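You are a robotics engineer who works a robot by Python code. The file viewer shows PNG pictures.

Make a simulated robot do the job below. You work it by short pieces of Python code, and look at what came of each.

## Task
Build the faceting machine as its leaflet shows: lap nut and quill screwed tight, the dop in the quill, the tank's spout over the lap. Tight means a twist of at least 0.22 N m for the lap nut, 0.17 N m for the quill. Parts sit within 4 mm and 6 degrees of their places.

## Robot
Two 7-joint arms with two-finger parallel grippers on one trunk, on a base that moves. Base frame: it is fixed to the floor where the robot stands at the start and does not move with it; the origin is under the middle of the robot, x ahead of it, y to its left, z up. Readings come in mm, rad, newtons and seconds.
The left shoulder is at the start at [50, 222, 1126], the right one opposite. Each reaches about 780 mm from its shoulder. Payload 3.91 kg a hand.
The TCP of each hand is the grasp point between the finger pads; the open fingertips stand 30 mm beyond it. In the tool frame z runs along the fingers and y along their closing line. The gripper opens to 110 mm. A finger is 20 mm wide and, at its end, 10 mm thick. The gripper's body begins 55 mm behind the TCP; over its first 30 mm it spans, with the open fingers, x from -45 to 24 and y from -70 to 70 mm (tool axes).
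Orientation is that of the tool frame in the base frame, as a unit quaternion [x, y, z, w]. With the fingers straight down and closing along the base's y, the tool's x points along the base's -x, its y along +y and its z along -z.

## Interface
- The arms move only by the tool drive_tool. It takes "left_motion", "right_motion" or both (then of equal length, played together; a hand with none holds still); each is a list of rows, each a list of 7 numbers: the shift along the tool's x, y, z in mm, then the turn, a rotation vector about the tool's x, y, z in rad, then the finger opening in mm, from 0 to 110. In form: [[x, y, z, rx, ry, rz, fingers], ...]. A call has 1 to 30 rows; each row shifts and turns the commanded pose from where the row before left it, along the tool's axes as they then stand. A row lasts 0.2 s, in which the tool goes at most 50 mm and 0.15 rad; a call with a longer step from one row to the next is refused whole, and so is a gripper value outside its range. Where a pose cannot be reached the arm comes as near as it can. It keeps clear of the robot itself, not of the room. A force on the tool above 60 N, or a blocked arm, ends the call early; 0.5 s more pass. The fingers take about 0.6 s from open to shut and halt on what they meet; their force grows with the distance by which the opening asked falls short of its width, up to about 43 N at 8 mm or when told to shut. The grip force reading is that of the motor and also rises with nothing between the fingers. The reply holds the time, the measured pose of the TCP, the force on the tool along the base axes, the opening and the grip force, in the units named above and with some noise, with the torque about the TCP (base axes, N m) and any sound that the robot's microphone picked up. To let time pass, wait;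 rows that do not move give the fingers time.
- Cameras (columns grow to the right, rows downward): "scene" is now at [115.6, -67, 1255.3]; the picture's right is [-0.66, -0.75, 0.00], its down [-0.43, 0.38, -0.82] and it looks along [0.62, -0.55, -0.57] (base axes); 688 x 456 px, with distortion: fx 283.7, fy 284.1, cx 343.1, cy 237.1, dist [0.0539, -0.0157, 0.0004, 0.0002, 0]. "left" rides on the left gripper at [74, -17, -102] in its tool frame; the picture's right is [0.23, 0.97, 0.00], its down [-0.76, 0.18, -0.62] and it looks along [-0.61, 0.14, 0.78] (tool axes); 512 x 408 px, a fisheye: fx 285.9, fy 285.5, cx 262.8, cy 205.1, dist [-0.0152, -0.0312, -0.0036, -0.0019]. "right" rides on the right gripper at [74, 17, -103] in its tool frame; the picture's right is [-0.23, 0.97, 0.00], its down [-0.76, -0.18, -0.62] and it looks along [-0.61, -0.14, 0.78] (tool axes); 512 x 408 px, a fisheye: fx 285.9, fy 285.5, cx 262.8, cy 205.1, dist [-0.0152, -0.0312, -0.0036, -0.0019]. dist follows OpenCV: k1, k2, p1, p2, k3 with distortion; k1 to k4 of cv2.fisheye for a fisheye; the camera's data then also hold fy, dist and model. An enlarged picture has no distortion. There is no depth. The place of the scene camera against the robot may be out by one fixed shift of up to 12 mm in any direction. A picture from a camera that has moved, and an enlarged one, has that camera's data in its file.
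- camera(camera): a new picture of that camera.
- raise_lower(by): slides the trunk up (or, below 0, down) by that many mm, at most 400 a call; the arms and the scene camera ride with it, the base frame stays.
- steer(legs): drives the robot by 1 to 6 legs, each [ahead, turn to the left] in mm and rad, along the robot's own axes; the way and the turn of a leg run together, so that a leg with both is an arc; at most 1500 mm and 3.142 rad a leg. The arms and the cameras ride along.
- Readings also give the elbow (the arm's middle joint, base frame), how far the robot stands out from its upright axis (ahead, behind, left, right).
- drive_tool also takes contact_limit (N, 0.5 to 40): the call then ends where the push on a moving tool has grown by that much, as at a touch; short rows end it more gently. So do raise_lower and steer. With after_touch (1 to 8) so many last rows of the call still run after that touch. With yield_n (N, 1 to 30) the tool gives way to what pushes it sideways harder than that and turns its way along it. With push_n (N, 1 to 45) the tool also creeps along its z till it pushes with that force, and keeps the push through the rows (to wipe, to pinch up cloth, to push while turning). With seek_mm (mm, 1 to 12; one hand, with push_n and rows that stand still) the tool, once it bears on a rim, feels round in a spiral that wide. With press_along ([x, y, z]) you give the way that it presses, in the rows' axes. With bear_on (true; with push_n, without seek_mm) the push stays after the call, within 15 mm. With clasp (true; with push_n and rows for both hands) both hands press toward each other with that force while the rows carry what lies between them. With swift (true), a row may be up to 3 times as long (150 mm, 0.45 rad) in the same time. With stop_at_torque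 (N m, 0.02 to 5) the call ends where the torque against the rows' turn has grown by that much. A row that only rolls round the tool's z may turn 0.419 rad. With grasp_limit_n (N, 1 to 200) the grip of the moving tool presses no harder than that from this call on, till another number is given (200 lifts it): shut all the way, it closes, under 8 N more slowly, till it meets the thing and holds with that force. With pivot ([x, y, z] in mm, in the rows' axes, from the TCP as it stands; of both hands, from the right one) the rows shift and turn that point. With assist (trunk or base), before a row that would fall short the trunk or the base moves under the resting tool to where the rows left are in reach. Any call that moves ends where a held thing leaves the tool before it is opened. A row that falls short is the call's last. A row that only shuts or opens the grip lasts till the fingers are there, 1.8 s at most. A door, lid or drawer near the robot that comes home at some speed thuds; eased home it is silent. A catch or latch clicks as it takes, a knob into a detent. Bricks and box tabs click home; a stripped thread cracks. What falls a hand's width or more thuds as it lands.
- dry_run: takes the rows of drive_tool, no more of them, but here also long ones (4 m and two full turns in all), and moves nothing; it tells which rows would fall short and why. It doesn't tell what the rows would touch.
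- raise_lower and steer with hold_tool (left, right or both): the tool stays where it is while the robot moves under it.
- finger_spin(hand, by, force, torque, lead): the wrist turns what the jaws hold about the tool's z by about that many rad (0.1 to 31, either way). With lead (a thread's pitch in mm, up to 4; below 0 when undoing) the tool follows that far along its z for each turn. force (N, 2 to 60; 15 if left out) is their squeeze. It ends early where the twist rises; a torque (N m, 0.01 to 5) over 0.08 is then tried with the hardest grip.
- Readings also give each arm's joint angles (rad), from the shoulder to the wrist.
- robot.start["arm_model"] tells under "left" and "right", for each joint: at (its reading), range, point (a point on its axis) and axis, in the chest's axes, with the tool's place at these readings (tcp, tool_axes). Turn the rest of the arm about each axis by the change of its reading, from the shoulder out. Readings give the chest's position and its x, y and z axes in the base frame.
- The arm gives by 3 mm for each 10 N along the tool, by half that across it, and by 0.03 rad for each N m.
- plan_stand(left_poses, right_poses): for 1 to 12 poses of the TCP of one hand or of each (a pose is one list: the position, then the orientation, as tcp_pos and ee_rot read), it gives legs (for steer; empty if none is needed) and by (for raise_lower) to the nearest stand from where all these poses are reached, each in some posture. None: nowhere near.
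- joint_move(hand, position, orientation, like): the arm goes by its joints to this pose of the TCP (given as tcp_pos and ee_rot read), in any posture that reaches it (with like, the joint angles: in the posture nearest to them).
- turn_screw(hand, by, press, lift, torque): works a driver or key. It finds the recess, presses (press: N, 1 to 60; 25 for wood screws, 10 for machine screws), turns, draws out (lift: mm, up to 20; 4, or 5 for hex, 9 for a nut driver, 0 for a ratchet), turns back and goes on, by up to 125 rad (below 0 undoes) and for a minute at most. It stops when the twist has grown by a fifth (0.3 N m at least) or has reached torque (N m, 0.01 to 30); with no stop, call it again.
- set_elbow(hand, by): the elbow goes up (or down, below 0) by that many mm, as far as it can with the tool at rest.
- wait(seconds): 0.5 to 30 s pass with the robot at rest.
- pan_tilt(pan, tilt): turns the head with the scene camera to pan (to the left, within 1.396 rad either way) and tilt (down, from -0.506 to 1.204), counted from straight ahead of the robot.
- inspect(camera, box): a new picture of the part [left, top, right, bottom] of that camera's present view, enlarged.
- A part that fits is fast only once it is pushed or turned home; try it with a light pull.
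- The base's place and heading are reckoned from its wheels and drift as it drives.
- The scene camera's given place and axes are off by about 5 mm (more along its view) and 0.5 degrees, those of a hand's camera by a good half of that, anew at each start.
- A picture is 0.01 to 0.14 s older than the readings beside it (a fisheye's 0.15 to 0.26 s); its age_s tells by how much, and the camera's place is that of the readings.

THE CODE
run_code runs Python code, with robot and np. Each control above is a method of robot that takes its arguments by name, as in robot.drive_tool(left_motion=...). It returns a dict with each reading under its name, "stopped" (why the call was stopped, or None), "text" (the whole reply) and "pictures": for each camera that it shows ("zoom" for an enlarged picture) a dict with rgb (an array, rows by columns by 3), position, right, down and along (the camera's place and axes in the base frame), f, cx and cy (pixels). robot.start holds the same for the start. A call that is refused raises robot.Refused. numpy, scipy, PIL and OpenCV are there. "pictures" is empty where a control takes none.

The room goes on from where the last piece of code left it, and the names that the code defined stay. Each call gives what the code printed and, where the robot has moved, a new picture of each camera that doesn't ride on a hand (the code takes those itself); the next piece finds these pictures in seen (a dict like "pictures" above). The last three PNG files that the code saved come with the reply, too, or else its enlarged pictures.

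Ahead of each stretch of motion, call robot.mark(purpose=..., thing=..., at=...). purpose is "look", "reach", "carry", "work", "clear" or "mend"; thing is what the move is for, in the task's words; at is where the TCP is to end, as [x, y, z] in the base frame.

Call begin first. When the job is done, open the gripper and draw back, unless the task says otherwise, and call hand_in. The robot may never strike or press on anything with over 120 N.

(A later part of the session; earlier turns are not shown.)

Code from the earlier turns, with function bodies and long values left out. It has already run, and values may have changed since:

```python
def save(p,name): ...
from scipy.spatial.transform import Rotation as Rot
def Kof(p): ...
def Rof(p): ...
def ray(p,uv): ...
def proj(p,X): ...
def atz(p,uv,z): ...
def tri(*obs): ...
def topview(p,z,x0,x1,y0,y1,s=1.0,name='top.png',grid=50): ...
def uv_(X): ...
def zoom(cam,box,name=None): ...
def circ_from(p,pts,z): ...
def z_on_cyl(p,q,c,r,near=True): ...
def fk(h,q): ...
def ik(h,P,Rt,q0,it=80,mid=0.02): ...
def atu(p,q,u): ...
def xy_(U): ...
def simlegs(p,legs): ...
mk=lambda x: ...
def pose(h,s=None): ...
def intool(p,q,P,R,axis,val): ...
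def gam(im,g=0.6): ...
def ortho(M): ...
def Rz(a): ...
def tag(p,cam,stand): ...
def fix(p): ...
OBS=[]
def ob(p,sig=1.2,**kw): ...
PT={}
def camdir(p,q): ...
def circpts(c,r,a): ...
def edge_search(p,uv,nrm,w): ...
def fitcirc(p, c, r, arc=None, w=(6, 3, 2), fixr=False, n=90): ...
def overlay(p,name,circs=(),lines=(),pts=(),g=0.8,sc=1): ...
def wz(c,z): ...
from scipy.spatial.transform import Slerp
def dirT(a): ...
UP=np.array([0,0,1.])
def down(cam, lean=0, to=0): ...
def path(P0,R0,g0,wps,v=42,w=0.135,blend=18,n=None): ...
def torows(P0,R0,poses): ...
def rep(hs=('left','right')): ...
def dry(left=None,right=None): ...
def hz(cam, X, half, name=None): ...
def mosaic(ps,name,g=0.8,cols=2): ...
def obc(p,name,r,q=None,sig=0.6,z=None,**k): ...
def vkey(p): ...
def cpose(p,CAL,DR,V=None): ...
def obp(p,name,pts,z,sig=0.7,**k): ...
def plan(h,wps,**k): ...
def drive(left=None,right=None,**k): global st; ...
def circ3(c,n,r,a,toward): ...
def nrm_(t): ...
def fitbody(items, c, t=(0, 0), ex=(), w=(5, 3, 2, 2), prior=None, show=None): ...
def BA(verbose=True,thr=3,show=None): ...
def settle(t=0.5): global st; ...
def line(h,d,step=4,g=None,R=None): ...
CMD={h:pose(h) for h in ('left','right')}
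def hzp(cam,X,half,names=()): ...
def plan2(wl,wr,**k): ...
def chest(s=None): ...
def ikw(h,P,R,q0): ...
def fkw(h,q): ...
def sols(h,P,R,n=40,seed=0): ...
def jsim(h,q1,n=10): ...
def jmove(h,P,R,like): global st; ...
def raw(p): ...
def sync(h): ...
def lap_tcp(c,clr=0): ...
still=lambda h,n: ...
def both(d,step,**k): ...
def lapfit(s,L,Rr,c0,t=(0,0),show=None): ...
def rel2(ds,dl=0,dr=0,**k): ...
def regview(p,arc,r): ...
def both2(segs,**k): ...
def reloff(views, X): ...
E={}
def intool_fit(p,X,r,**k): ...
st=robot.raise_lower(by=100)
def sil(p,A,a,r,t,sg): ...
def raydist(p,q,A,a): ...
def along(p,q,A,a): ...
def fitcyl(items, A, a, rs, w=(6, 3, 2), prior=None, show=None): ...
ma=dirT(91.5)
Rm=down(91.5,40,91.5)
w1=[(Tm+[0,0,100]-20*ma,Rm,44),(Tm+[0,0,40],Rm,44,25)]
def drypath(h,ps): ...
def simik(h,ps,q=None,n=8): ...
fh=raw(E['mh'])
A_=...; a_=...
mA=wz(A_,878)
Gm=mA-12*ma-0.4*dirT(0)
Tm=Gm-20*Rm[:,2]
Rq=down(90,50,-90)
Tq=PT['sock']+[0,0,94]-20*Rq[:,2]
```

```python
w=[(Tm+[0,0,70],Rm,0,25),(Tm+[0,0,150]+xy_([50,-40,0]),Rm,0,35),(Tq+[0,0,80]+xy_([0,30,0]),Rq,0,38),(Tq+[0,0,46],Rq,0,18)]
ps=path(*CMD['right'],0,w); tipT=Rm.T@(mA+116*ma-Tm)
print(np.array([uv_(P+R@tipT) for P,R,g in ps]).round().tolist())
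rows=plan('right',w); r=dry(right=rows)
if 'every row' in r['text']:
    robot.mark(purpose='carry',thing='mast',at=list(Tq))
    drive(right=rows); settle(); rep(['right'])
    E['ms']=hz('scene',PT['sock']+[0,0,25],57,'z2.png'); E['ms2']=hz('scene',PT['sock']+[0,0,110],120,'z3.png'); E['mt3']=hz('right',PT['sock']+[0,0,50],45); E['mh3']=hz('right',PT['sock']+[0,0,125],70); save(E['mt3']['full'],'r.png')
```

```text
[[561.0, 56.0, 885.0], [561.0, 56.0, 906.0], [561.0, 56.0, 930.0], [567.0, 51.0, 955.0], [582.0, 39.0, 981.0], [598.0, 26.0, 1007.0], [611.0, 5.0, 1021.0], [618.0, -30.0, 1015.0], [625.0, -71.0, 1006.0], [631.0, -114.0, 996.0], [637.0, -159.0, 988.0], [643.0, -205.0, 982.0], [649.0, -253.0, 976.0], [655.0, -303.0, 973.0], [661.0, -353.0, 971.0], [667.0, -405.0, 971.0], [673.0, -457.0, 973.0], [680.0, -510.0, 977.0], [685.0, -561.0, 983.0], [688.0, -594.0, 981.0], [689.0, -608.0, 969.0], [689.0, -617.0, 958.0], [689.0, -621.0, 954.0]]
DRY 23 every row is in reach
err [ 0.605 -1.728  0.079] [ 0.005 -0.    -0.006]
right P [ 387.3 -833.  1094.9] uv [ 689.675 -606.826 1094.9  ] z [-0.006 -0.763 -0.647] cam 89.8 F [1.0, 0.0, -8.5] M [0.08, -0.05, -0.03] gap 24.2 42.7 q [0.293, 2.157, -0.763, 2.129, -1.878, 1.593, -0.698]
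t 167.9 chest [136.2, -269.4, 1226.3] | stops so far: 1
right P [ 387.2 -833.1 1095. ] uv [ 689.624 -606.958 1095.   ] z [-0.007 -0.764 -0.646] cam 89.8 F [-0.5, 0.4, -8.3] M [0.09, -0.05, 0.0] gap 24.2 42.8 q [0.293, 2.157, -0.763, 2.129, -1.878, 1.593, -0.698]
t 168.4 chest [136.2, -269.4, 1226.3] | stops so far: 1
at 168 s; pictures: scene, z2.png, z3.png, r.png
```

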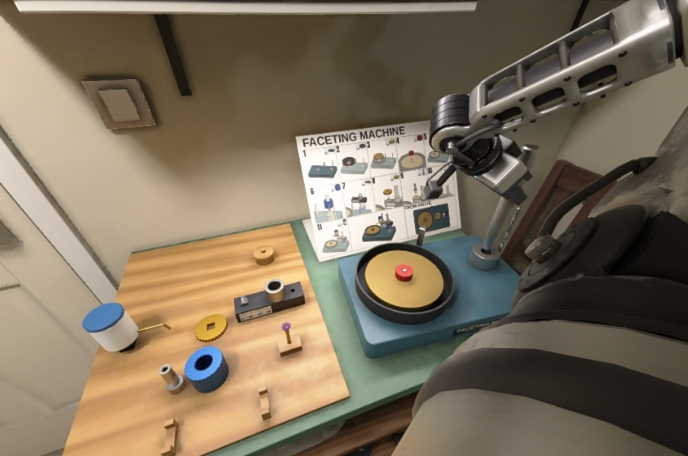

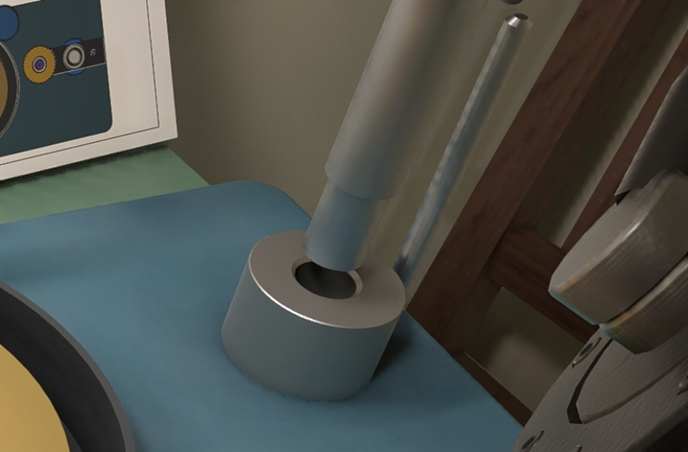

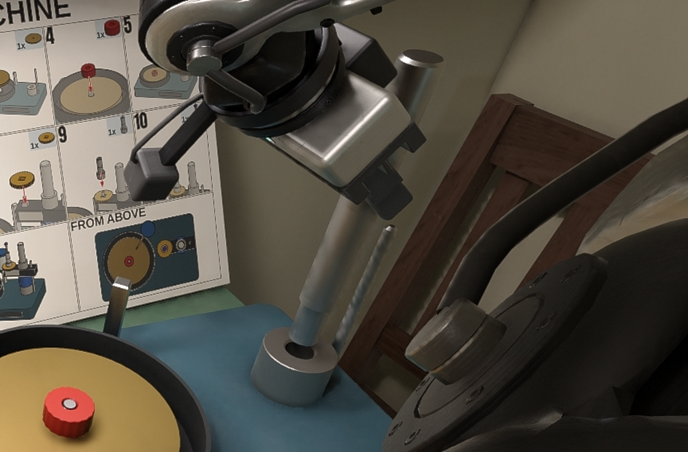

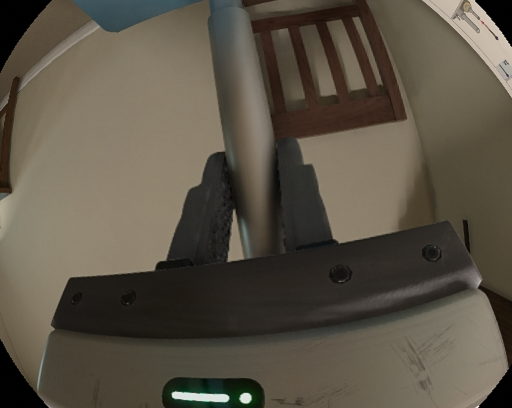

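```python
obp(E['ms'],'sock',[(249,262),(300,230),(406,295),(350,326)],942); ob(E['ms'],rod=(520,17)); ob(E['ms2'],stud=(69,404))
BA(False,show=['sock','rod'])
fs=fix(E['ms']); fs2=fix(E['ms2']); P,R=pose('right')
A0=P+20*R[:,2]
A_,a_,r_=fitcyl([(fs,35,88,0),(fs,104,122,1),(raw(E['mt3']),55,90,0),(raw(E['mh3']),-25,25,0),(fs2,-80,-60,0,(1,))],A0,-UP,[12.5,10],w=(8,4,2),prior=lambda A,a,r:np.r_[(r[0]-12.5)*30,(r[1]-10)*30],show='z1.png')
print('pred',uv_(A0)); tt=along(fs2,(421.5,58),A_,a_); print('top t',tt,raydist(fs2,(421.5,58),A_,a_),uv_(A_+tt*a_),uv_(atz(fs2,(421.5,58),A0[2]+87)))
tip=A_+128*a_; print('tip',uv_(tip),uv_(tip-PT['sock']),'edge z',z_on_cyl(fs,(338,271),tip,10),'step z',z_on_cyl(fs,(368,199),A_+94*a_,12.5))
so=[o for o in OBS if o[1] is E['ms'] and o[0]=='sock'][0]; print('sock in this view',uv_(atz(fs,so[2],PT['sock'][2])),fitcirc(fs,PT['sock'],12,w=(3,2)))
```

```text
sock [ 381.305 -845.499  942.   ] [ 689.215 -620.682  942.   ] 25.99 0.15
rms 0.526251710534208
rod [ 365.742 -874.876 1045.409] [ 686.785 -653.837 1045.409] [1.1 1.7 1.1]
sock [ 380.765 -844.396  942.284] [ 688.277 -619.888  942.284] [1.  1.2 1. ]
cyl [ 689.034 -619.867 1082.089] [ 0.003  0.008 -1.   ] [12.521 10.003] med 0.2269173999076789
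pred [ 689.489 -622.232 1082.089]
top t -83.69729819982726 0.32363641184336245 [ 688.742 -620.498 1165.783] [ 682.801 -612.41  1169.089]
tip [ 689.48  -618.901  954.093] [ 1.204  0.987 11.809] edge z [ 376.01  -836.173  953.371] step z [ 375.487 -833.526  987.047]
sock in this view [ 688.438 -619.751  942.284] (array([ 381.024, -845.033,  942.284]), np.float64(11.650390015142575), 0.1126823014928325)
at 168 s; pictures: none, as the robot has not moved
```

```python
robot.mark(purpose='carry',thing='mast',at=list(Tq))
drive(right=line('right',xy_([-0.9,-0.5,-5]),6)+line('right',[0,0,-44],4),contact_limit=12); settle(); rep(['right'])
E['ms3']=hz('scene',PT['sock']+[0,0,25],57,'z2.png')
```

```text
err [ 0.53  -1.532  3.079] [-0.008 -0.004 -0.005]
right P [ 386.2 -832.9 1048.9] uv [ 688.628 -607.177 1048.9  ] z [ 0.    -0.77  -0.639] cam 89.3 F [1.3, -2.8, 2.5] M [-0.23, -0.07, 0.04] gap 24.2 43.1 q [0.218, 2.051, -0.805, 2.114, -1.984, 1.567, -0.588]
t 171.2 chest [137.6, -268.4, 1226.1] | stops so far: 1
right P [ 386.1 -832.8 1048.9] uv [ 688.496 -607.126 1048.9  ] z [ 0.003 -0.77  -0.638] cam 89.3 F [0.7, -2.4, 1.6] M [-0.19, -0.09, 0.07] gap 24.2 42.8 q [0.218, 2.051, -0.805, 2.115, -1.986, 1.567, -0.586]
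t 171.7 chest [137.7, -268.5, 1225.9] | stops so far: 1
at 172 s; pictures: scene, z2.png
```

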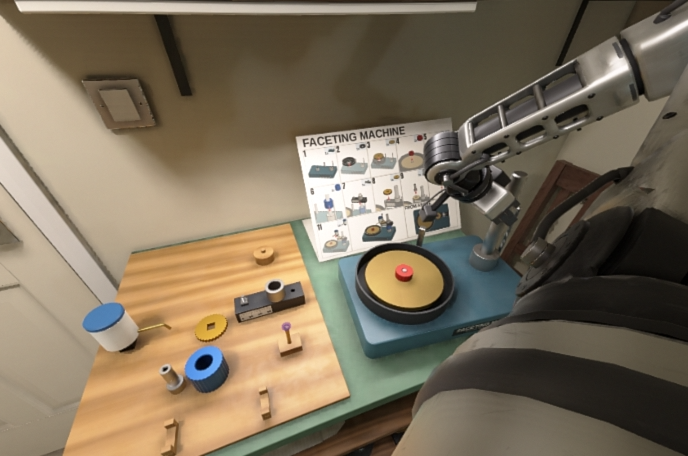

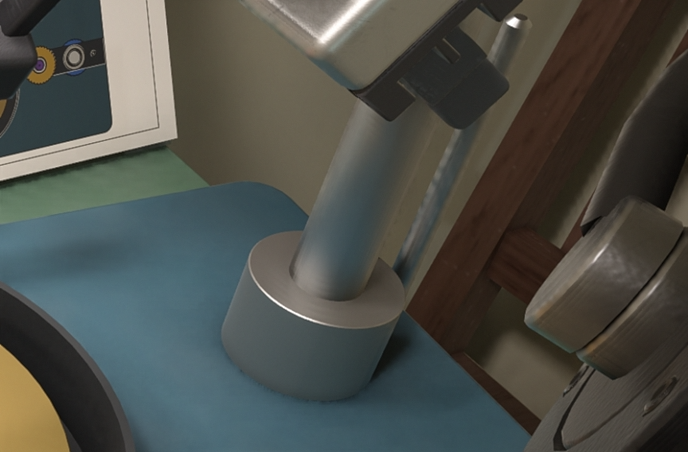

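```python
print('step z',z_on_cyl(fix(E['ms3']),(330,300),PT['sock'],12.5))
def viaw(P0,R0,P1,R1,n,g=None,L=190,bulge=np.zeros(3),zf=lambda t:t):
    sl=Slerp([0,1],Rot.from_matrix([R0,R1])); W0=P0-L*R0[:,2]; W1=P1-L*R1[:,2]; out=[]
    for t in np.linspace(0,1,n+1)[1:]:
        R=sl(t).as_matrix(); W=W0+(W1-W0)*t+np.sin(np.pi*t)*bulge; W[2]=W0[2]+(W1[2]-W0[2])*zf(t)+np.sin(np.pi*t)*bulge[2]; out.append((W+L*R[:,2],R,g,46))
    return out
Rc=down(55,60,55); Tc=wz(PT['blue'],888)-16*Rc[:,2]
Rc2=down(-90,60,-90); Tc2=wz(PT['sock'],888+942.3-858.5)-16*Rc2[:,2]
P0,R0=CMD['right']; Pb=P0-55*R0[:,2]
w1=[(Pb,R0,50,25),(Tc+[0,0,130]+xy_([30,-40,0]),down(62,45,62),72),(Tc+[0,0,50],Rc,72,25)]
w2=[(Tc+[0,0,80],Rc,0,25)]+viaw(Tc+[0,0,80],Rc,Tc2+[0,0,205],Rc2,6,bulge=xy_([25,15,0]),zf=lambda t:min(1,t*1.35))
ps=[(x[0],x[1]) for x in w1]+[(Tc,Rc)]+[(x[0],x[1]) for x in w2]+[(Tc2,Rc2)]
for p in ps: print(uv_(p[0]).round())
drypath('right',ps); simik('right',ps);
```

```text
step z [ 374.384 -833.647  943.025]
[ 688. -564. 1081.]
[ 664. -103. 1026.]
[634. -63. 946.]
[634. -63. 896.]
[634. -63. 976.]
[ 718. -147. 1023.]
[ 774. -247. 1070.]
[ 796. -354. 1117.]
[ 783. -457. 1164.]
[ 743. -544. 1185.]
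[ 688. -606. 1185.]
[ 688. -606.  980.]
DRY 12 right hand would fall short: row 3, 4, 5, 6, 7, 8, 9, 10, 11, 12 (row 3: joint 5 at its end (1 is at the shoulder); short by 35.0 mm and 0.105 rad; another posture of the arm reaches the last pose; with assist the robot looks for a place from which the rows are in reach)
[ 0.222  2.039 -0.622  2.183 -1.885  1.741 -0.582] 0.001 elbow [ 515. -598. 1350.] wrist [ 687. -418. 1203.]
[ 0.365  0.714 -0.467  2.36  -2.456  1.401  0.363] 0.001 elbow [ 569. -470. 1016.] wrist [ 601. -222. 1160.]
[-0.295 -0.371 -0.02   2.249 -2.832  1.077 -0.738] 0.043 elbow [ 281. -295.  955.] wrist [ 544. -206. 1035.]
[-0.336 -0.364 -0.013  2.12  -2.82   0.921 -0.789] 0.001 elbow [ 273. -302.  957.] wrist [ 540. -198.  991.]
[-0.251 -0.371 -0.019  2.317 -2.832  1.179 -0.702] 0.072 elbow [ 291. -289.  952.] wrist [ 548. -211. 1061.]
[-0.055 -0.371  0.3    2.385 -2.832  1.252 -0.565] 0.194 elbow [ 340. -267.  946.] wrist [ 588. -273. 1094.]
[ 0.159 -0.371  0.654  2.432 -2.832  1.31  -0.53 ] 0.336 elbow [ 392. -244.  950.] wrist [ 605. -339. 1121.]
[ 0.173 -0.371  0.814  2.473 -2.832  1.114 -0.392] 0.529 elbow [ 395. -244.  950.] wrist [ 592. -372. 1119.]
[ 0.496 -0.371  1.187  2.473 -2.832  1.216 -0.526] 0.722 elbow [ 466. -208.  980.] wrist [ 589. -420. 1132.]
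[ 2.238 -0.366  1.965  2.228 -2.469 -0.088 -2.679] 0.0 elbow [ 542. -166. 1396.] wrist [ 676. -393. 1280.]
[ 1.939 -0.255  1.672  2.143 -2.459 -0.406 -2.463] 0.0 elbow [ 598. -172. 1329.] wrist [ 688. -441. 1280.]
[ 1.514 -0.143  2.072  2.019 -2.168 -0.159 -2.187] 0.0 elbow [ 632. -187. 1199.] wrist [ 688. -441. 1075.]
at 172 s; pictures: scene
```

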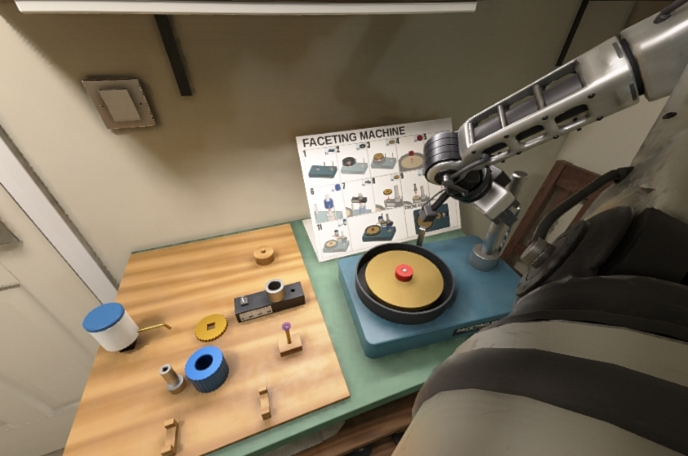

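```python
lam=54
Rc=down(120,lam,120); Tc=wz(PT['blue'],890)-17*Rc[:,2]
for to in (-90,-100):
    Rc2=down(to,lam,to); Tc2=wz(PT['sock'],890+942.3-858.5)-17*Rc2[:,2]
    w1=[(Pb,R0,50,25),(Tc+[0,0,130]+xy_([20,-30,0]),down(116,45,116),72),(Tc+[0,0,50],Rc,72,25)]
    w2=[(Tc+[0,0,70],Rc,0,25),(xy_([700,-330,1070]),down(15,10,15)),(Tc2+[0,0,200]+xy_([0,70,0]),down(to+15,lam-10,to+15)),(Tc2+[0,0,195],Rc2)]
    ps=[(x[0],x[1]) for x in w1]+[(Tc,Rc)]+[(x[0],x[1]) for x in w2]+[(Tc2,Rc2)]
    print(to); drypath('right',ps); simik('right',ps);
```

```text
-90
DRY 9 every row is in reach
[ 0.222  2.039 -0.622  2.183 -1.885  1.741 -0.582] 0.001 elbow [ 515. -598. 1350.] wrist [ 687. -418. 1203.]
[ 0.587  0.707 -0.446  1.901 -1.611  1.49  -0.752] 0.0 elbow [ 607. -447. 1043.] wrist [ 728. -215. 1164.]
[ 0.422  0.591 -0.485  1.744 -1.609  1.33  -1.045] 0.001 elbow [ 572. -434. 1003.] wrist [ 726. -197. 1062.]
[ 0.37   0.557 -0.51   1.633 -1.63   1.277 -1.181] 0.0 elbow [ 558. -431.  992.] wrist [ 726. -197. 1012.]
[ 0.45   0.601 -0.474  1.779 -1.597  1.354 -0.994] 0.001 elbow [ 578. -434. 1008.] wrist [ 726. -197. 1082.]
[ 0.207  1.386  0.009  2.278 -1.717  1.755  0.956] 0.001 elbow [ 562. -595. 1177.] wrist [ 668. -339. 1257.]
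[-1.122  1.089  1.556  2.365 -2.278  1.977  1.702] 0.365 elbow [ 432. -648. 1173.] wrist [ 617. -460. 1292.]
[-1.122  1.013  1.46   2.246 -2.614  1.977  1.644] 0.396 elbow [ 412. -648. 1163.] wrist [ 638. -500. 1264.]
[-1.122  1.28   0.75   2.043 -2.528  1.977  2.327] 0.001 elbow [ 483. -637. 1181.] wrist [ 688. -452. 1096.]
-100
DRY 9 every row is in reach
[ 0.222  2.039 -0.622  2.183 -1.885  1.741 -0.582] 0.001 elbow [ 515. -598. 1350.] wrist [ 687. -418. 1203.]
[ 0.587  0.707 -0.446  1.901 -1.611  1.49  -0.752] 0.0 elbow [ 607. -447. 1043.] wrist [ 728. -215. 1164.]
[ 0.422  0.591 -0.485  1.744 -1.609  1.33  -1.045] 0.001 elbow [ 572. -434. 1003.] wrist [ 726. -197. 1062.]
[ 0.37   0.557 -0.51   1.633 -1.63   1.277 -1.181] 0.0 elbow [ 558. -431.  992.] wrist [ 726. -197. 1012.]
[ 0.45   0.601 -0.474  1.779 -1.597  1.354 -0.994] 0.001 elbow [ 578. -434. 1008.] wrist [ 726. -197. 1082.]
[ 0.207  1.386  0.009  2.278 -1.717  1.755  0.956] 0.001 elbow [ 562. -595. 1177.] wrist [ 668. -339. 1257.]
[-1.122  1.113  1.521  2.306 -2.274  1.977  1.84 ] 0.461 elbow [ 439. -647. 1176.] wrist [ 633. -465. 1288.]
[-1.122  1.044  1.436  2.168 -2.601  1.977  1.761] 0.508 elbow [ 421. -648. 1166.] wrist [ 656. -510. 1260.]
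[-1.122  1.411  0.849  1.927 -2.31   1.977  2.511] 0.038 elbow [ 517. -626. 1200.] wrist [ 732. -446. 1130.]
at 172 s; pictures: scene
```

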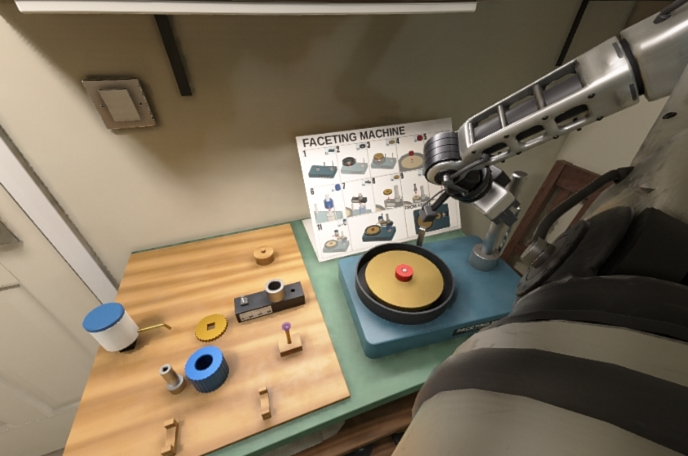

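```python
Rc2=down(-90,lam,-90); Tc2=wz(PT['sock'],890+942.3-858.5)-17*Rc2[:,2]
Hc=Tc+[0,0,110]
so=[o for o in sols('right',Hc,Rc,60) if o[0][5]>0 and o[2][2]>1080]
for o in sorted(so,key=lambda o:o[2][2]): print(o[0],round(o[1],2),o[2])
qb=simik('right',[(Pb,R0)])
def jsim(h,q1,n=10,q0=None):
    q0=np.array(st[h+'_joint angles']) if q0 is None else q0
    for t in np.linspace(0,1,n+1):
        P,R,pts=fkw(h,q0+(q1-q0)*t); print(round(t,1),uv_(P).round(),uv_(R[:,2]).round(2),'cam',uv_(P+R@[74,0,-102]).round(),'wrist',uv_(pts[5]).round(),'elbow',uv_(pts[3]).round())
qc=min(so,key=lambda o:abs(o[2][2]-1170))[0]; jsim('right',qc,q0=qb)
for nm,P in (('hover',Tc2+[0,0,195]),('seat',Tc2)):
    print(nm)
    for o in sorted([o for o in sols('right',P,Rc2,60) if o[0][5]>0],key=lambda o:o[2][2])[::2]: print(o[0],round(o[1],2),o[2])
```

```text
[ 0.742  0.842 -0.833  1.837 -1.341  1.113 -0.929] 0.68 [ 626.233 -464.907 1080.475]
[ 0.921  0.923 -1.083  1.837 -1.211  0.975 -0.978] 0.68 [ 640.996 -473.1   1115.935]
[ 0.996  0.943 -1.183  1.836 -1.16   0.929 -1.   ] 0.68 [ 645.738 -474.299 1128.953]
[ 1.163  0.971 -1.398  1.837 -1.046  0.837 -1.06 ] 0.68 [ 654.158 -474.626 1155.732]
[ 1.264  0.977 -1.527  1.836 -0.973  0.787 -1.103] 0.68 [ 658.334 -473.326 1171.196]
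[ 1.57   0.95  -1.92   1.837 -0.701  0.652 -1.288] 0.65 [ 667.952 -462.745 1218.674]
[ 1.951  0.771 -2.456  1.837 -0.028  0.537 -1.815] 0.11 [ 672.021 -422.493 1293.81 ]
[ 1.952  0.771 -2.457  1.837 -0.025  0.536 -1.817] 0.11 [ 672.008 -422.336 1294.015]
[-1.122  2.44   0.572  1.837  0.184  0.542 -1.985] 0.03 [ 670.106 -406.863 1312.356]
[-1.058  2.531  0.449  1.836  0.428  0.576 -2.181] 0.03 [ 666.24  -385.498 1332.137]
[ 0.222  2.039 -0.622  2.183 -1.885  1.741 -0.582] 0.001 elbow [ 515. -598. 1350.] wrist [ 687. -418. 1203.]
0.0 [ 687. -564. 1081.] [ 0.   -0.77 -0.64] cam [ 687. -438. 1090.] wrist [ 687. -418. 1203.] elbow [ 515. -598. 1350.]
0.1 [ 682. -537. 1035.] [-0.06 -0.6  -0.8 ] cam [ 685. -416. 1072.] wrist [ 694. -423. 1187.] elbow [ 518. -610. 1319.]
0.2 [ 678. -497.  996.] [-0.12 -0.4  -0.91] cam [ 683. -388. 1060.] wrist [ 700. -420. 1169.] elbow [ 524. -616. 1287.]
0.3 [ 676. -447.  968.] [-0.16 -0.19 -0.97] cam [ 684. -355. 1053.] wrist [ 707. -410. 1151.] elbow [ 534. -616. 1257.]
0.4 [ 675. -391.  950.] [-0.2   0.01 -0.98] cam [ 685. -319. 1053.] wrist [ 714. -393. 1136.] elbow [ 548. -610. 1229.]
0.5 [ 674. -332.  942.] [-0.24  0.19 -0.95] cam [ 686. -282. 1057.] wrist [ 721. -369. 1123.] elbow [ 565. -598. 1205.]
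0.6 [ 673. -273.  945.] [-0.28  0.35 -0.89] cam [ 686. -244. 1066.] wrist [ 727. -340. 1114.] elbow [ 583. -580. 1186.]
0.7 [ 669. -216.  955.] [-0.32  0.48 -0.82] cam [ 685. -206. 1079.] wrist [ 730. -307. 1110.] elbow [ 603. -558. 1173.]
0.8 [ 664. -161.  970.] [-0.35  0.58 -0.73] cam [ 681. -169. 1095.] wrist [ 732. -271. 1110.] elbow [ 623. -533. 1166.]
0.9 [ 657. -110.  989.] [-0.38  0.65 -0.66] cam [ 676. -133. 1112.] wrist [ 730. -234. 1114.] elbow [ 642. -504. 1165.]
1.0 [ 649.  -64. 1010.] [-0.4   0.7  -0.59] cam [ 668.  -98. 1130.] wrist [ 726. -197. 1122.] elbow [ 658. -473. 1171.]
hover
[0.638 0.428 0.715 2.123 1.955 1.976 0.25 ] 0.03 [ 604.024 -389.194 1021.603]
[0.642 0.424 0.717 2.123 1.95  1.971 0.247] 0.04 [ 604.466 -387.599 1021.828]
[0.672 0.393 0.73  2.123 1.922 1.932 0.231] 0.08 [ 607.568 -376.473 1023.8  ]
[0.911 0.165 0.857 2.123 1.729 1.609 0.146] 0.39 [ 626.739 -293.048 1057.678]
[1.083 0.032 0.969 2.124 1.613 1.387 0.124] 0.39 [ 633.292 -245.481 1096.507]
[1.127 0.002 1.    2.124 1.585 1.333 0.123] 0.39 [ 634.071 -235.324 1107.655]
[ 1.324 -0.105  1.143  2.123  1.459  1.103  0.135] 0.3 [ 633.866 -200.082 1160.896]
[ 1.54  -0.182  1.31   2.123  1.306  0.872  0.187] 0.22 [ 627.606 -178.58  1221.817]
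[ 2.008 -0.217  1.683  2.123  0.727  0.462  0.59 ] 0.18 [ 598.391 -184.21  1348.708]
[ 2.157 -0.192  1.801  2.123  0.355  0.383  0.909] 0.21 [ 585.437 -199.939 1385.717]
[ 0.19   2.467 -0.649  2.123 -1.67   1.499  2.316] 0.1 [ 463.819 -539.983 1449.646]
seat
[0.207 0.06  0.889 2.043 2.17  1.641 0.807] 0.37 [ 468.774 -349.556  938.514]
[-0.069  0.329  0.694  2.043  2.46   1.932  1.078] 0.08 [ 440.054 -453.058  947.906]
[-0.1    0.366  0.674  2.043  2.503  1.962  1.119] 0.05 [ 437.897 -465.626  952.156]
[ 0.482 -0.118  1.111  2.043  1.985  1.345  0.643] 0.28 [ 506.292 -269.245  966.162]
[ 0.679 -0.195  1.278  2.043  1.886  1.144  0.562] 0.21 [ 533.702 -228.283  999.257]
[ 0.79  -0.223  1.374  2.043  1.835  1.033  0.525] 0.18 [ 548.886 -210.615 1021.304]
[ 0.949 -0.243  1.511  2.043  1.769  0.877  0.48 ] 0.16 [ 569.73  -192.135 1055.659]
[ 1.249 -0.222  1.771  2.043  1.638  0.578  0.42 ] 0.18 [ 606.179 -177.572 1128.763]
[-1.122  1.281  0.75   2.042 -2.527  1.977  2.328] 0.03 [ 483.43  -636.926 1181.389]
[ 1.571 -0.11   2.044  2.044  1.389  0.232  0.469] 0.29 [ 638.936 -194.997 1216.69 ]
[ 1.725 -0.019  2.17   2.043  0.595  0.069  1.161] 0.38 [ 650.491 -218.242 1260.28 ]
[ 1.778  0.02   2.212  2.044 -0.511  0.064  2.23 ] 0.35 [ 653.613 -229.054 1275.207]
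[ 1.883  0.105  2.293  2.043 -1.298  0.181  2.94 ] 0.06 [ 657.895 -254.463 1303.513]
[ 1.888  0.11   2.297  2.043 -1.314  0.188  2.951] 0.05 [ 658.056 -256.057 1305.038]
[-0.669  2.358 -0.53   2.043 -1.847  1.059  2.937] 0.06 [ 619.028 -475.084 1374.884]
at 172 s; pictures: none, as the robot has not moved
```

```python
lam=57
Rc=down(129,lam,129); Tc=wz(PT['blue'],891)-18*Rc[:,2]
Rc2=down(64,lam,64); Tc2=wz(PT['sock'],891+942.3-858.5)-18*Rc2[:,2]
w1=[(Pb,R0,50,25),(Tc+[0,0,150]+xy_([15,-30,0]),down(124,48,124),72),(Tc+[0,0,100],Rc,72,25)]
w2=[(Tc+[0,0,80],Rc,0,25),(Tc2+[0,0,215]+xy_([0,90,0]),down(72,lam,72)),(Tc2+[0,0,195],Rc2)]
ps=[(x[0],x[1]) for x in w1]+[(Tc,Rc)]+[(x[0],x[1]) for x in w2]+[(Tc2,Rc2)]
drypath('right',ps); simik('right',ps);
for nm,P,R in (('pick',Tc,Rc),('mid',(w2[0][0]+w2[1][0])/2,down(100,lam,100)),('hover',Tc2+[0,0,195],Rc2),('seat',Tc2,Rc2)):
    print(nm)
    for o in sorted([o for o in sols('right',P,R,50) if o[0][5]>0],key=lambda o:o[2][2])[::2]: print(o[0],round(o[1],2),o[2])
```

```text
DRY 8 every row is in reach
[ 0.222  2.039 -0.622  2.183 -1.885  1.741 -0.582] 0.001 elbow [ 515. -598. 1350.] wrist [ 687. -418. 1203.]
[ 0.707  0.757 -0.545  1.831 -1.425  1.485 -0.875] 0.0 elbow [ 624. -448. 1067.] wrist [ 746. -211. 1178.]
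[ 0.605  0.64  -0.572  1.69  -1.391  1.417 -1.104] 0.001 elbow [ 606. -427. 1034.] wrist [ 752. -188. 1104.]
[ 0.49   0.574 -0.624  1.49  -1.452  1.339 -1.365] 0.002 elbow [ 582. -421. 1007.] wrist [ 752. -188. 1004.]
[ 0.575  0.631 -0.582  1.659 -1.406  1.4   -1.155] 0.001 elbow [ 601. -427. 1028.] wrist [ 752. -188. 1084.]
[-0.712  0.958  1.633  1.668 -1.025  1.908 -0.858] 0.0 elbow [ 429. -629. 1109.] wrist [ 632. -695. 1303.]
[-0.819  0.959  1.752  1.375 -1.131  1.977 -1.059] 0.001 elbow [ 417. -636. 1123.] wrist [ 612. -777. 1283.]
[-0.662  0.713  1.324  1.275 -1.308  1.783 -1.515] 0.0 elbow [ 384. -602. 1055.] wrist [ 612. -777. 1088.]
pick
[ 0.331  0.117 -0.015  1.489 -1.992  1.828 -1.439] 0.18 [ 505.712 -329.52   952.762]
[ 0.372  0.361 -0.303  1.488 -1.711  1.583 -1.368] 0.42 [ 542.418 -383.476  971.371]
[ 0.443  0.51  -0.515  1.488 -1.534  1.416 -1.359] 0.59 [ 569.164 -410.836  994.202]
[ 0.484  0.567 -0.61   1.49  -1.462  1.347 -1.364] 0.66 [ 580.272 -420.023 1005.697]
[ 0.547  0.632 -0.74   1.488 -1.366  1.263 -1.378] 0.74 [ 594.256 -428.813 1021.54 ]
[ 0.632  0.694 -0.894  1.488 -1.258  1.172 -1.404] 0.84 [ 609.15  -435.88  1040.524]
[ 0.899  0.793 -1.322  1.488 -0.962  0.969 -1.518] 1.02 [ 641.86 -440.02 1090.94]
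[ 1.136  0.805 -1.678  1.49  -0.69   0.842 -1.665] 0.89 [ 661.923 -431.193 1130.84 ]
[ 1.613  0.602 -2.464  1.489  0.191  0.734 -2.252] 0.1 [ 687.029 -367.275 1220.77 ]
mid
[ 0.022  0.6    0.703  2.109 -1.354  1.937 -0.781] 0.07 [ 496.194 -501.713  987.758]
[-0.027  0.648  0.694  2.108 -1.324  1.874 -0.797] 0.13 [ 491.964 -517.093  995.84 ]
[ 2.915  2.316 -2.452  2.109 -1.211  1.647 -0.87 ] 0.05 [ 478.681 -568.243 1034.733]
[-0.43   0.973  0.732  2.109 -1.103  1.464 -0.95 ] 0.4 [ 471.509 -602.7   1077.371]
[-0.608  1.07   0.803  2.109 -1.017  1.344 -1.018] 0.4 [ 468.953 -620.895 1110.927]
[-0.702  1.11   0.851  2.109 -0.976  1.293 -1.052] 0.4 [ 468.414 -627.318 1126.512]
[-0.918  1.178  0.98   2.109 -0.891  1.2   -1.126] 0.23 [ 468.342 -636.723 1157.179]
[ 1.234  1.879 -1.426  2.109 -0.566  0.968 -1.416] 0.4 [ 476.886 -641.339 1252.081]
[ 0.007  2.253 -0.701  2.11   0.316  0.879 -2.241] 0.31 [ 521.156 -557.313 1403.554]
[-0.251  2.474 -0.692  2.109  0.662  1.019 -2.561] 0.09 [ 547.848 -489.961 1440.763]
hover
[-0.85   0.956  1.755  1.375 -1.112  1.961 -1.069] 0.05 [ 413.396 -637.497 1125.868]
[-0.958  0.945  1.763  1.374 -1.046  1.902 -1.102] 0.1 [ 401.684 -642.225 1137.741]
[-0.983  0.942  1.764  1.374 -1.029  1.889 -1.11 ] 0.12 [ 398.985 -643.254 1140.776]
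[-1.094  0.929  1.77   1.374 -0.959  1.831 -1.15 ] 0.06 [ 387.943 -647.221 1154.747]
[-1.113  0.926  1.77   1.375 -0.947  1.821 -1.156] 0.04 [ 386.115 -647.81  1157.242]
[-1.121  0.925  1.77   1.374 -0.941  1.817 -1.16 ] 0.03 [ 385.371 -648.081 1158.431]
[-1.122  0.925  1.771  1.374 -0.94   1.817 -1.16 ] 0.03 [ 385.31  -648.098 1158.509]
[ 1.734  2.252 -1.37   1.374 -0.741  1.679 -1.285] 0.31 [ 363.622 -653.772 1201.755]
[ 0.825  2.352 -1.47   1.375  0.042  1.459 -1.868] 0.21 [ 379.074 -623.844 1359.873]
[ 2.68   0.81   1.432  1.374  1.131  1.977 -2.611] 0.03 [ 575.423 -514.252 1397.993]
seat
[-0.437  0.678  1.424  1.276 -1.54   1.963 -1.487] 0.04 [ 412.127 -577.566 1025.779]
[-0.645  0.709  1.331  1.275 -1.326  1.797 -1.511] 0.21 [ 386.046 -600.32  1052.568]
[-0.762  0.733  1.282  1.275 -1.206  1.707 -1.54 ] 0.3 [ 375.116 -612.263 1071.248]
[-0.942  0.777  1.215  1.275 -1.023  1.579 -1.603] 0.21 [ 364.644 -628.274 1103.015]
[-0.971  0.785  1.205  1.275 -0.993  1.56  -1.615] 0.18 [ 363.631 -630.612 1108.518]
[-1.09   0.818  1.167  1.277 -0.87   1.486 -1.669] 0.06 [ 361.487 -639.005 1130.991]
[ 1.72   2.222 -2.049  1.276 -0.514  1.33  -1.859] 0.34 [ 372.271 -653.424 1191.936]
[-0.817  1.953 -1.262  1.277  1.198  1.701 -2.817] 0.19 [ 593.54  -566.293 1285.199]
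[ 0.338  1.93  -1.787  1.276  0.633  1.373 -2.566] 0.44 [ 503.96  -620.84  1305.903]
at 172 s; pictures: scene
```

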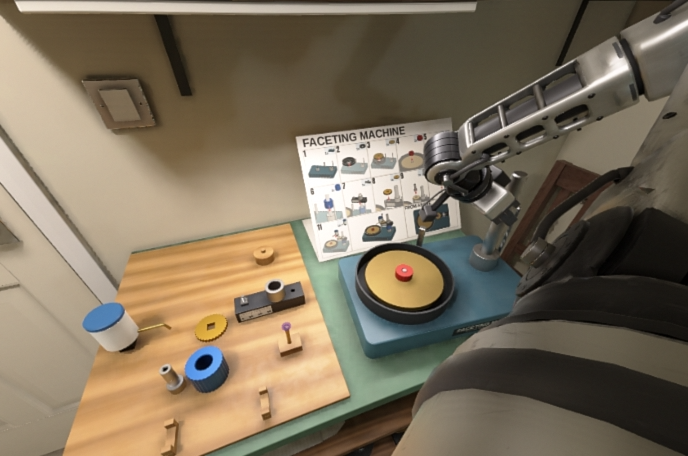

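```python
robot.mark(purpose='clear',thing='mast',at=list(Pb))
drive(right=[[0,0,0,0,0,0,46]])
robot.mark(purpose='reach',thing='blue collar',at=list(Tc))
w1=[(Pb,R0,50,25),(Tc+[0,0,150]+xy_([15,-30,0]),down(124,48,124),72),(Tc+[0,0,70],Rc,72,28)]
rows=plan('right',w1); r=dry(right=rows); assert 'every row' in r['text']
drive(right=rows); print('elbow',uv_(st['right_elbow']))
if st['right_elbow'][2]<1120:
    st=robot.set_elbow(hand='right',by=float(1175-st['right_elbow'][2])); rep(['right']); print('elbow',uv_(st['right_elbow']))
settle()
E['c1']=hz('right',PT['blue'],62,'z1.png'); E['mast']=hz('scene',PT['sock']+[0,0,95],85,'z2.png'); save(E['c1']['full'],'r.png')
```

```text
err [ 1.33  -0.532  3.479] [-0.009 -0.001 -0.004]
right P [ 387.  -831.9 1049.3] uv [ 688.958 -605.94  1049.3  ] z [-0.    -0.771 -0.637] cam 89.4 F [-0.2, -0.7, 1.0] M [0.0, 0.0, 0.03] gap 46.2 0.1 q [0.215, 2.047, -0.803, 2.108, -1.984, 1.567, -0.592]
t 173.9 chest [137.6, -268.4, 1225.9] | stops so far: 1
DRY 21 right hand would fall short: row 20, 21 (row 20: joint 1, 2 at its end (1 is at the shoulder); short by 12.0 mm and 0.017 rad; another posture of the arm reaches the last pose; with assist the robot looks for a place from which the rows are in reach)
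Traceback (most recent call last):
  File "code91", line 6, in <module>
    rows=plan('right',w1); r=dry(right=rows); assert 'every row' in r['text']
                                                     ^^^^^^^^^^^^^^^^^^^^^^^^
AssertionError
at 174 s; pictures: scene
```

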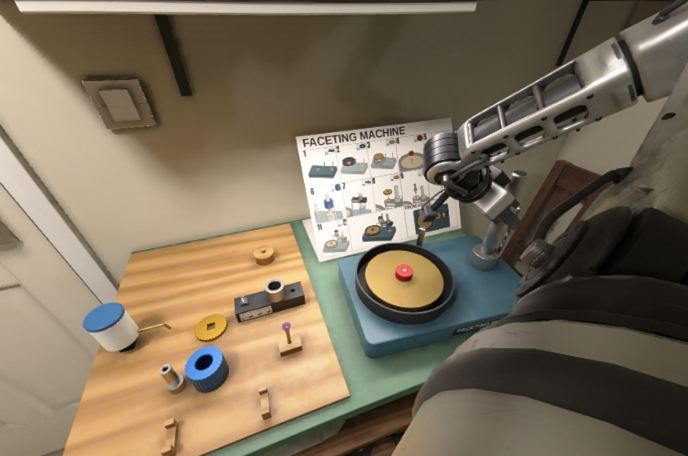

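```python
sync('right'); P0,R0=CMD['right']
Pb=P0-50*R0[:,2]; Pb2=xy_([688,-480,1105]); Rb2=down(95,25,-90)
qb=simik('right',[(Pb,R0),(Pb2,Rb2)])
Hc=Tc+[0,0,140]; Rh=down(125,48,125)
qc,e=ikw('right',Hc,Rh,[1.4,0.97,-1.7,1.84,-0.85,0.72,-1.2]); print(qc,e); jsim('right',qc,q0=qb)
```

```text
[ 0.219  2.041 -0.629  2.175 -1.893  1.736 -0.582] 0.001 elbow [ 515. -597. 1351.] wrist [ 689. -421. 1202.]
[ 0.426  1.994 -0.479  2.18  -1.524  1.69  -0.732] 0.002 elbow [ 500. -611. 1337.] wrist [ 688. -400. 1277.]
[ 1.542  0.932 -1.726  1.819 -0.898  0.874 -1.093] 0.0005595462380865093
0.0 [ 688. -480. 1105.] [ 0.   -0.42 -0.91] cam [ 681. -370. 1167.] wrist [ 688. -400. 1277.] elbow [ 500. -611. 1337.]
0.1 [ 688. -451. 1072.] [-0.06 -0.23 -0.97] cam [ 685. -356. 1155.] wrist [ 699. -407. 1257.] elbow [ 508. -619. 1305.]
0.2 [ 689. -413. 1046.] [-0.11 -0.04 -0.99] cam [ 689. -336. 1146.] wrist [ 709. -405. 1235.] elbow [ 521. -621. 1274.]
0.3 [ 689. -370. 1028.] [-0.16  0.13 -0.98] cam [ 692. -311. 1140.] wrist [ 720. -394. 1214.] elbow [ 537. -616. 1247.]
0.4 [ 688. -322. 1018.] [-0.21  0.28 -0.94] cam [ 694. -282. 1137.] wrist [ 729. -375. 1196.] elbow [ 556. -605. 1223.]
0.5 [ 686. -273. 1014.] [-0.26  0.4  -0.88] cam [ 695. -251. 1138.] wrist [ 736. -349. 1181.] elbow [ 577. -588. 1206.]
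0.6 [ 681. -225. 1015.] [-0.31  0.49 -0.82] cam [ 694. -217. 1141.] wrist [ 741. -318. 1170.] elbow [ 598. -568. 1195.]
0.7 [ 675. -179. 1021.] [-0.36  0.55 -0.76] cam [ 690. -183. 1146.] wrist [ 743. -283. 1164.] elbow [ 620. -543. 1190.]
0.8 [ 667. -137. 1027.] [-0.39  0.58 -0.71] cam [ 684. -149. 1152.] wrist [ 742. -248. 1162.] elbow [ 639. -516. 1193.]
0.9 [ 659.  -98. 1035.] [-0.42  0.6  -0.68] cam [ 676. -116. 1158.] wrist [ 738. -212. 1164.] elbow [ 657. -487. 1202.]
1.0 [ 652.  -64. 1041.] [-0.43  0.61 -0.67] cam [ 667.  -85. 1164.] wrist [ 733. -179. 1168.] elbow [ 670. -457. 1217.]
at 174 s; pictures: none, as the robot has not moved
```

```python
robot.mark(purpose='clear',thing='mast',at=list(Pb2))
rows=plan('right',[(Pb,R0,50,25),(Pb2,Rb2,72)]); r=dry(right=rows); assert 'every row' in r['text']
drive(right=rows)
robot.mark(purpose='reach',thing='blue collar',at=list(Tc))
jsim('right',qc,4)
jmove('right',Hc,Rh,qc); print('elbow',uv_(st['right_elbow']))
rows=plan('right',[(Tc+[0,0,55],Rc,72,30)]); r=dry(right=rows); assert 'every row' in r['text']
drive(right=rows); print('elbow',uv_(st['right_elbow'])); settle()
E['c1']=hz('right',PT['blue'],66,'z1.png'); E['mast']=hz('scene',PT['blue']+xy_([30,-70,20]),95,'z2.png'); save(E['c1']['full'],'r.png')
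```

```text
DRY 7 every row is in reach
err [-0.885 -0.886 -3.2  ] [ 0.007 -0.002  0.007]
right P [ 435.9 -717.1 1101.8] uv [ 687.546 -481.167 1101.8  ] z [ 0.002 -0.416 -0.909] cam 95.9 F [0.4, -0.2, 0.3] M [-0.01, 0.0, 0.03] gap 70.9 0.1 q [0.419, 1.998, -0.487, 2.178, -1.522, 1.669, -0.742]
t 175.8 chest [137.6, -268.3, 1225.9] | stops so far: 1
0.0 [ 688. -479. 1102.] [-0.   -0.41 -0.91] cam [ 681. -370. 1164.] wrist [ 689. -401. 1275.] elbow [ 500. -610. 1338.]
0.2 [ 689. -392. 1034.] [-0.13  0.05 -0.99] cam [ 691. -325. 1141.] wrist [ 715. -402. 1222.] elbow [ 528. -619. 1261.]
0.5 [ 686. -273. 1012.] [-0.26  0.4  -0.88] cam [ 695. -251. 1136.] wrist [ 736. -350. 1179.] elbow [ 576. -589. 1206.]
0.8 [ 672. -157. 1023.] [-0.38  0.57 -0.73] cam [ 688. -166. 1148.] wrist [ 743. -266. 1162.] elbow [ 629. -530. 1190.]
1.0 [ 652.  -64. 1041.] [-0.43  0.61 -0.67] cam [ 667.  -85. 1164.] wrist [ 733. -179. 1168.] elbow [ 670. -457. 1217.]
right P [ 571.8 -321.3 1041.7] uv [ 652.745  -64.136 1041.7  ] z [-0.431  0.606 -0.668] cam 125.3 F [-0.1, 0.0, 0.1] M [-0.03, -0.02, 0.01] gap 70.9 0.2 q [1.58, 0.923, -1.761, 1.808, -0.862, 0.873, -1.114]
t 178.6 chest [135.7, -269.1, 1221.7] | stops so far: 1
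elbow [ 671.666 -454.721 1218.9  ]
DRY 5 every row is in reach
err [-0.219  0.846 -0.704] [-0.001  0.005  0.001]
right P [ 570.7 -319.6  955.1] uv [651.054 -63.022 955.1  ] z [-0.531  0.65  -0.544] cam 128.6 F [-0.2, 0.1, 0.6] M [0.0, -0.04, -0.01] gap 70.9 0.1 q [1.251, 0.869, -1.665, 1.613, -0.716, 0.871, -1.518]
t 180.0 chest [135.6, -269.1, 1221.8] | stops so far: 1
elbow [ 662.48  -446.742 1156.5  ]
at 180 s; pictures: scene, z1.png, z2.png, r.png
```

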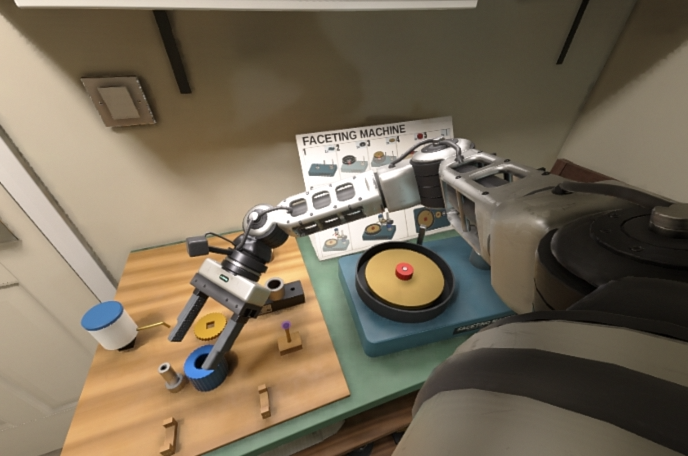

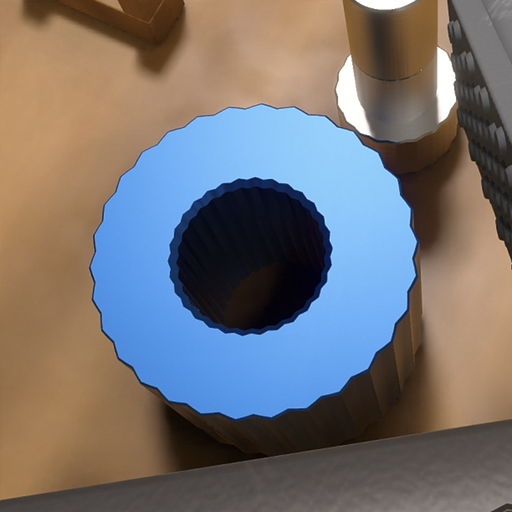

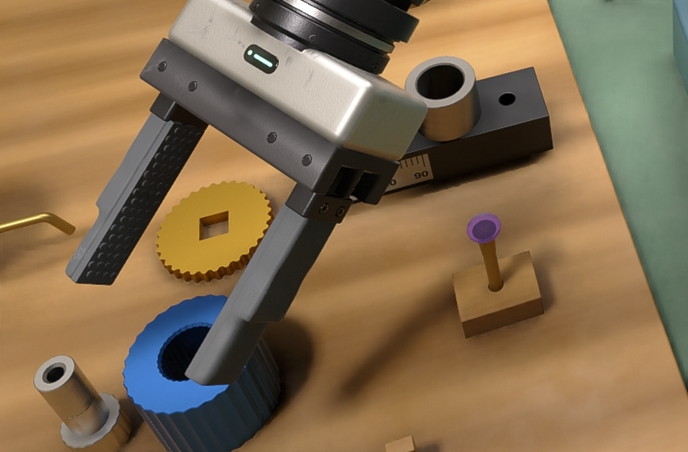

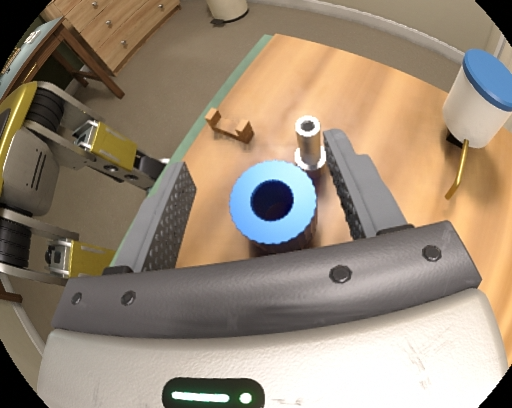

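```python
E['tk1']=hz('right',xy_([752,75,895]),62,'z3.png'); E['tk1b']=tag(zoom('right',[430,110,500,205],'z2.png'),'right',6)
f=raw(E['c1']); cc,rc_,e=fitcirc(f,atz(f,(251,257),PT['blue'][2]),27.5,w=(8,4,3)); print(uv_(cc),rc_,e,uv_(PT['blue']))
ob(E['c1'],blue=proj(f,cc)[0])
Tc=wz((2*cc+PT['blue'])/3,891.5)-18*Rc[:,2]
drive(right=plan('right',[(Tc+[0,0,20],Rc,70,18)]))
drive(right=line('right',Tc-CMD['right'][0],5),contact_limit=4); print('elbow',uv_(st['right_elbow'])); settle()
E['c2']=hz('right',PT['blue'],80,'z1.png'); intool_fit(E['c2'],cc,rc_,w=(10,5,3));
```

```text
[641.527 -51.734 902.826] 27.117016768232062 0.6354921715663457 [642.094 -51.977 902.826]
err [ 0.062  0.646 -0.004] [-0.002  0.003  0.   ]
right P [ 570.7 -319.5  921.3] uv [651.013 -62.93  921.3  ] z [-0.529  0.65  -0.545] cam 128.7 F [0.1, -1.2, -0.9] M [0.02, 0.0, -0.01] gap 70.9 0.1 q [1.171, 0.831, -1.658, 1.541, -0.717, 0.857, -1.593]
t 181.8 chest [135.6, -269.1, 1221.8] | stops so far: 1
err [-0.638  1.146 -0.704] [-0.001  0.005  0.001]
right P [ 570.  -319.   900.6] uv [650.171 -62.754 900.6  ] z [-0.531  0.65  -0.544] cam 128.6 F [-0.5, -0.1, 0.3] M [-0.05, 0.02, -0.01] gap 70.9 0.0 q [1.147, 0.806, -1.681, 1.492, -0.688, 0.846, -1.655]
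t 183.1 chest [135.6, -269.1, 1221.5] | stops so far: 1
elbow [ 663.319 -430.754 1128.9  ]
circle [641.586 -51.534 902.826] 27.08 0.44 in tool [ 9.658  0.45  10.53 ] cam in tool [ 70.745  19.472 -98.969]
at 184 s; pictures: scene, z3.png, z2.png, z1.png
```

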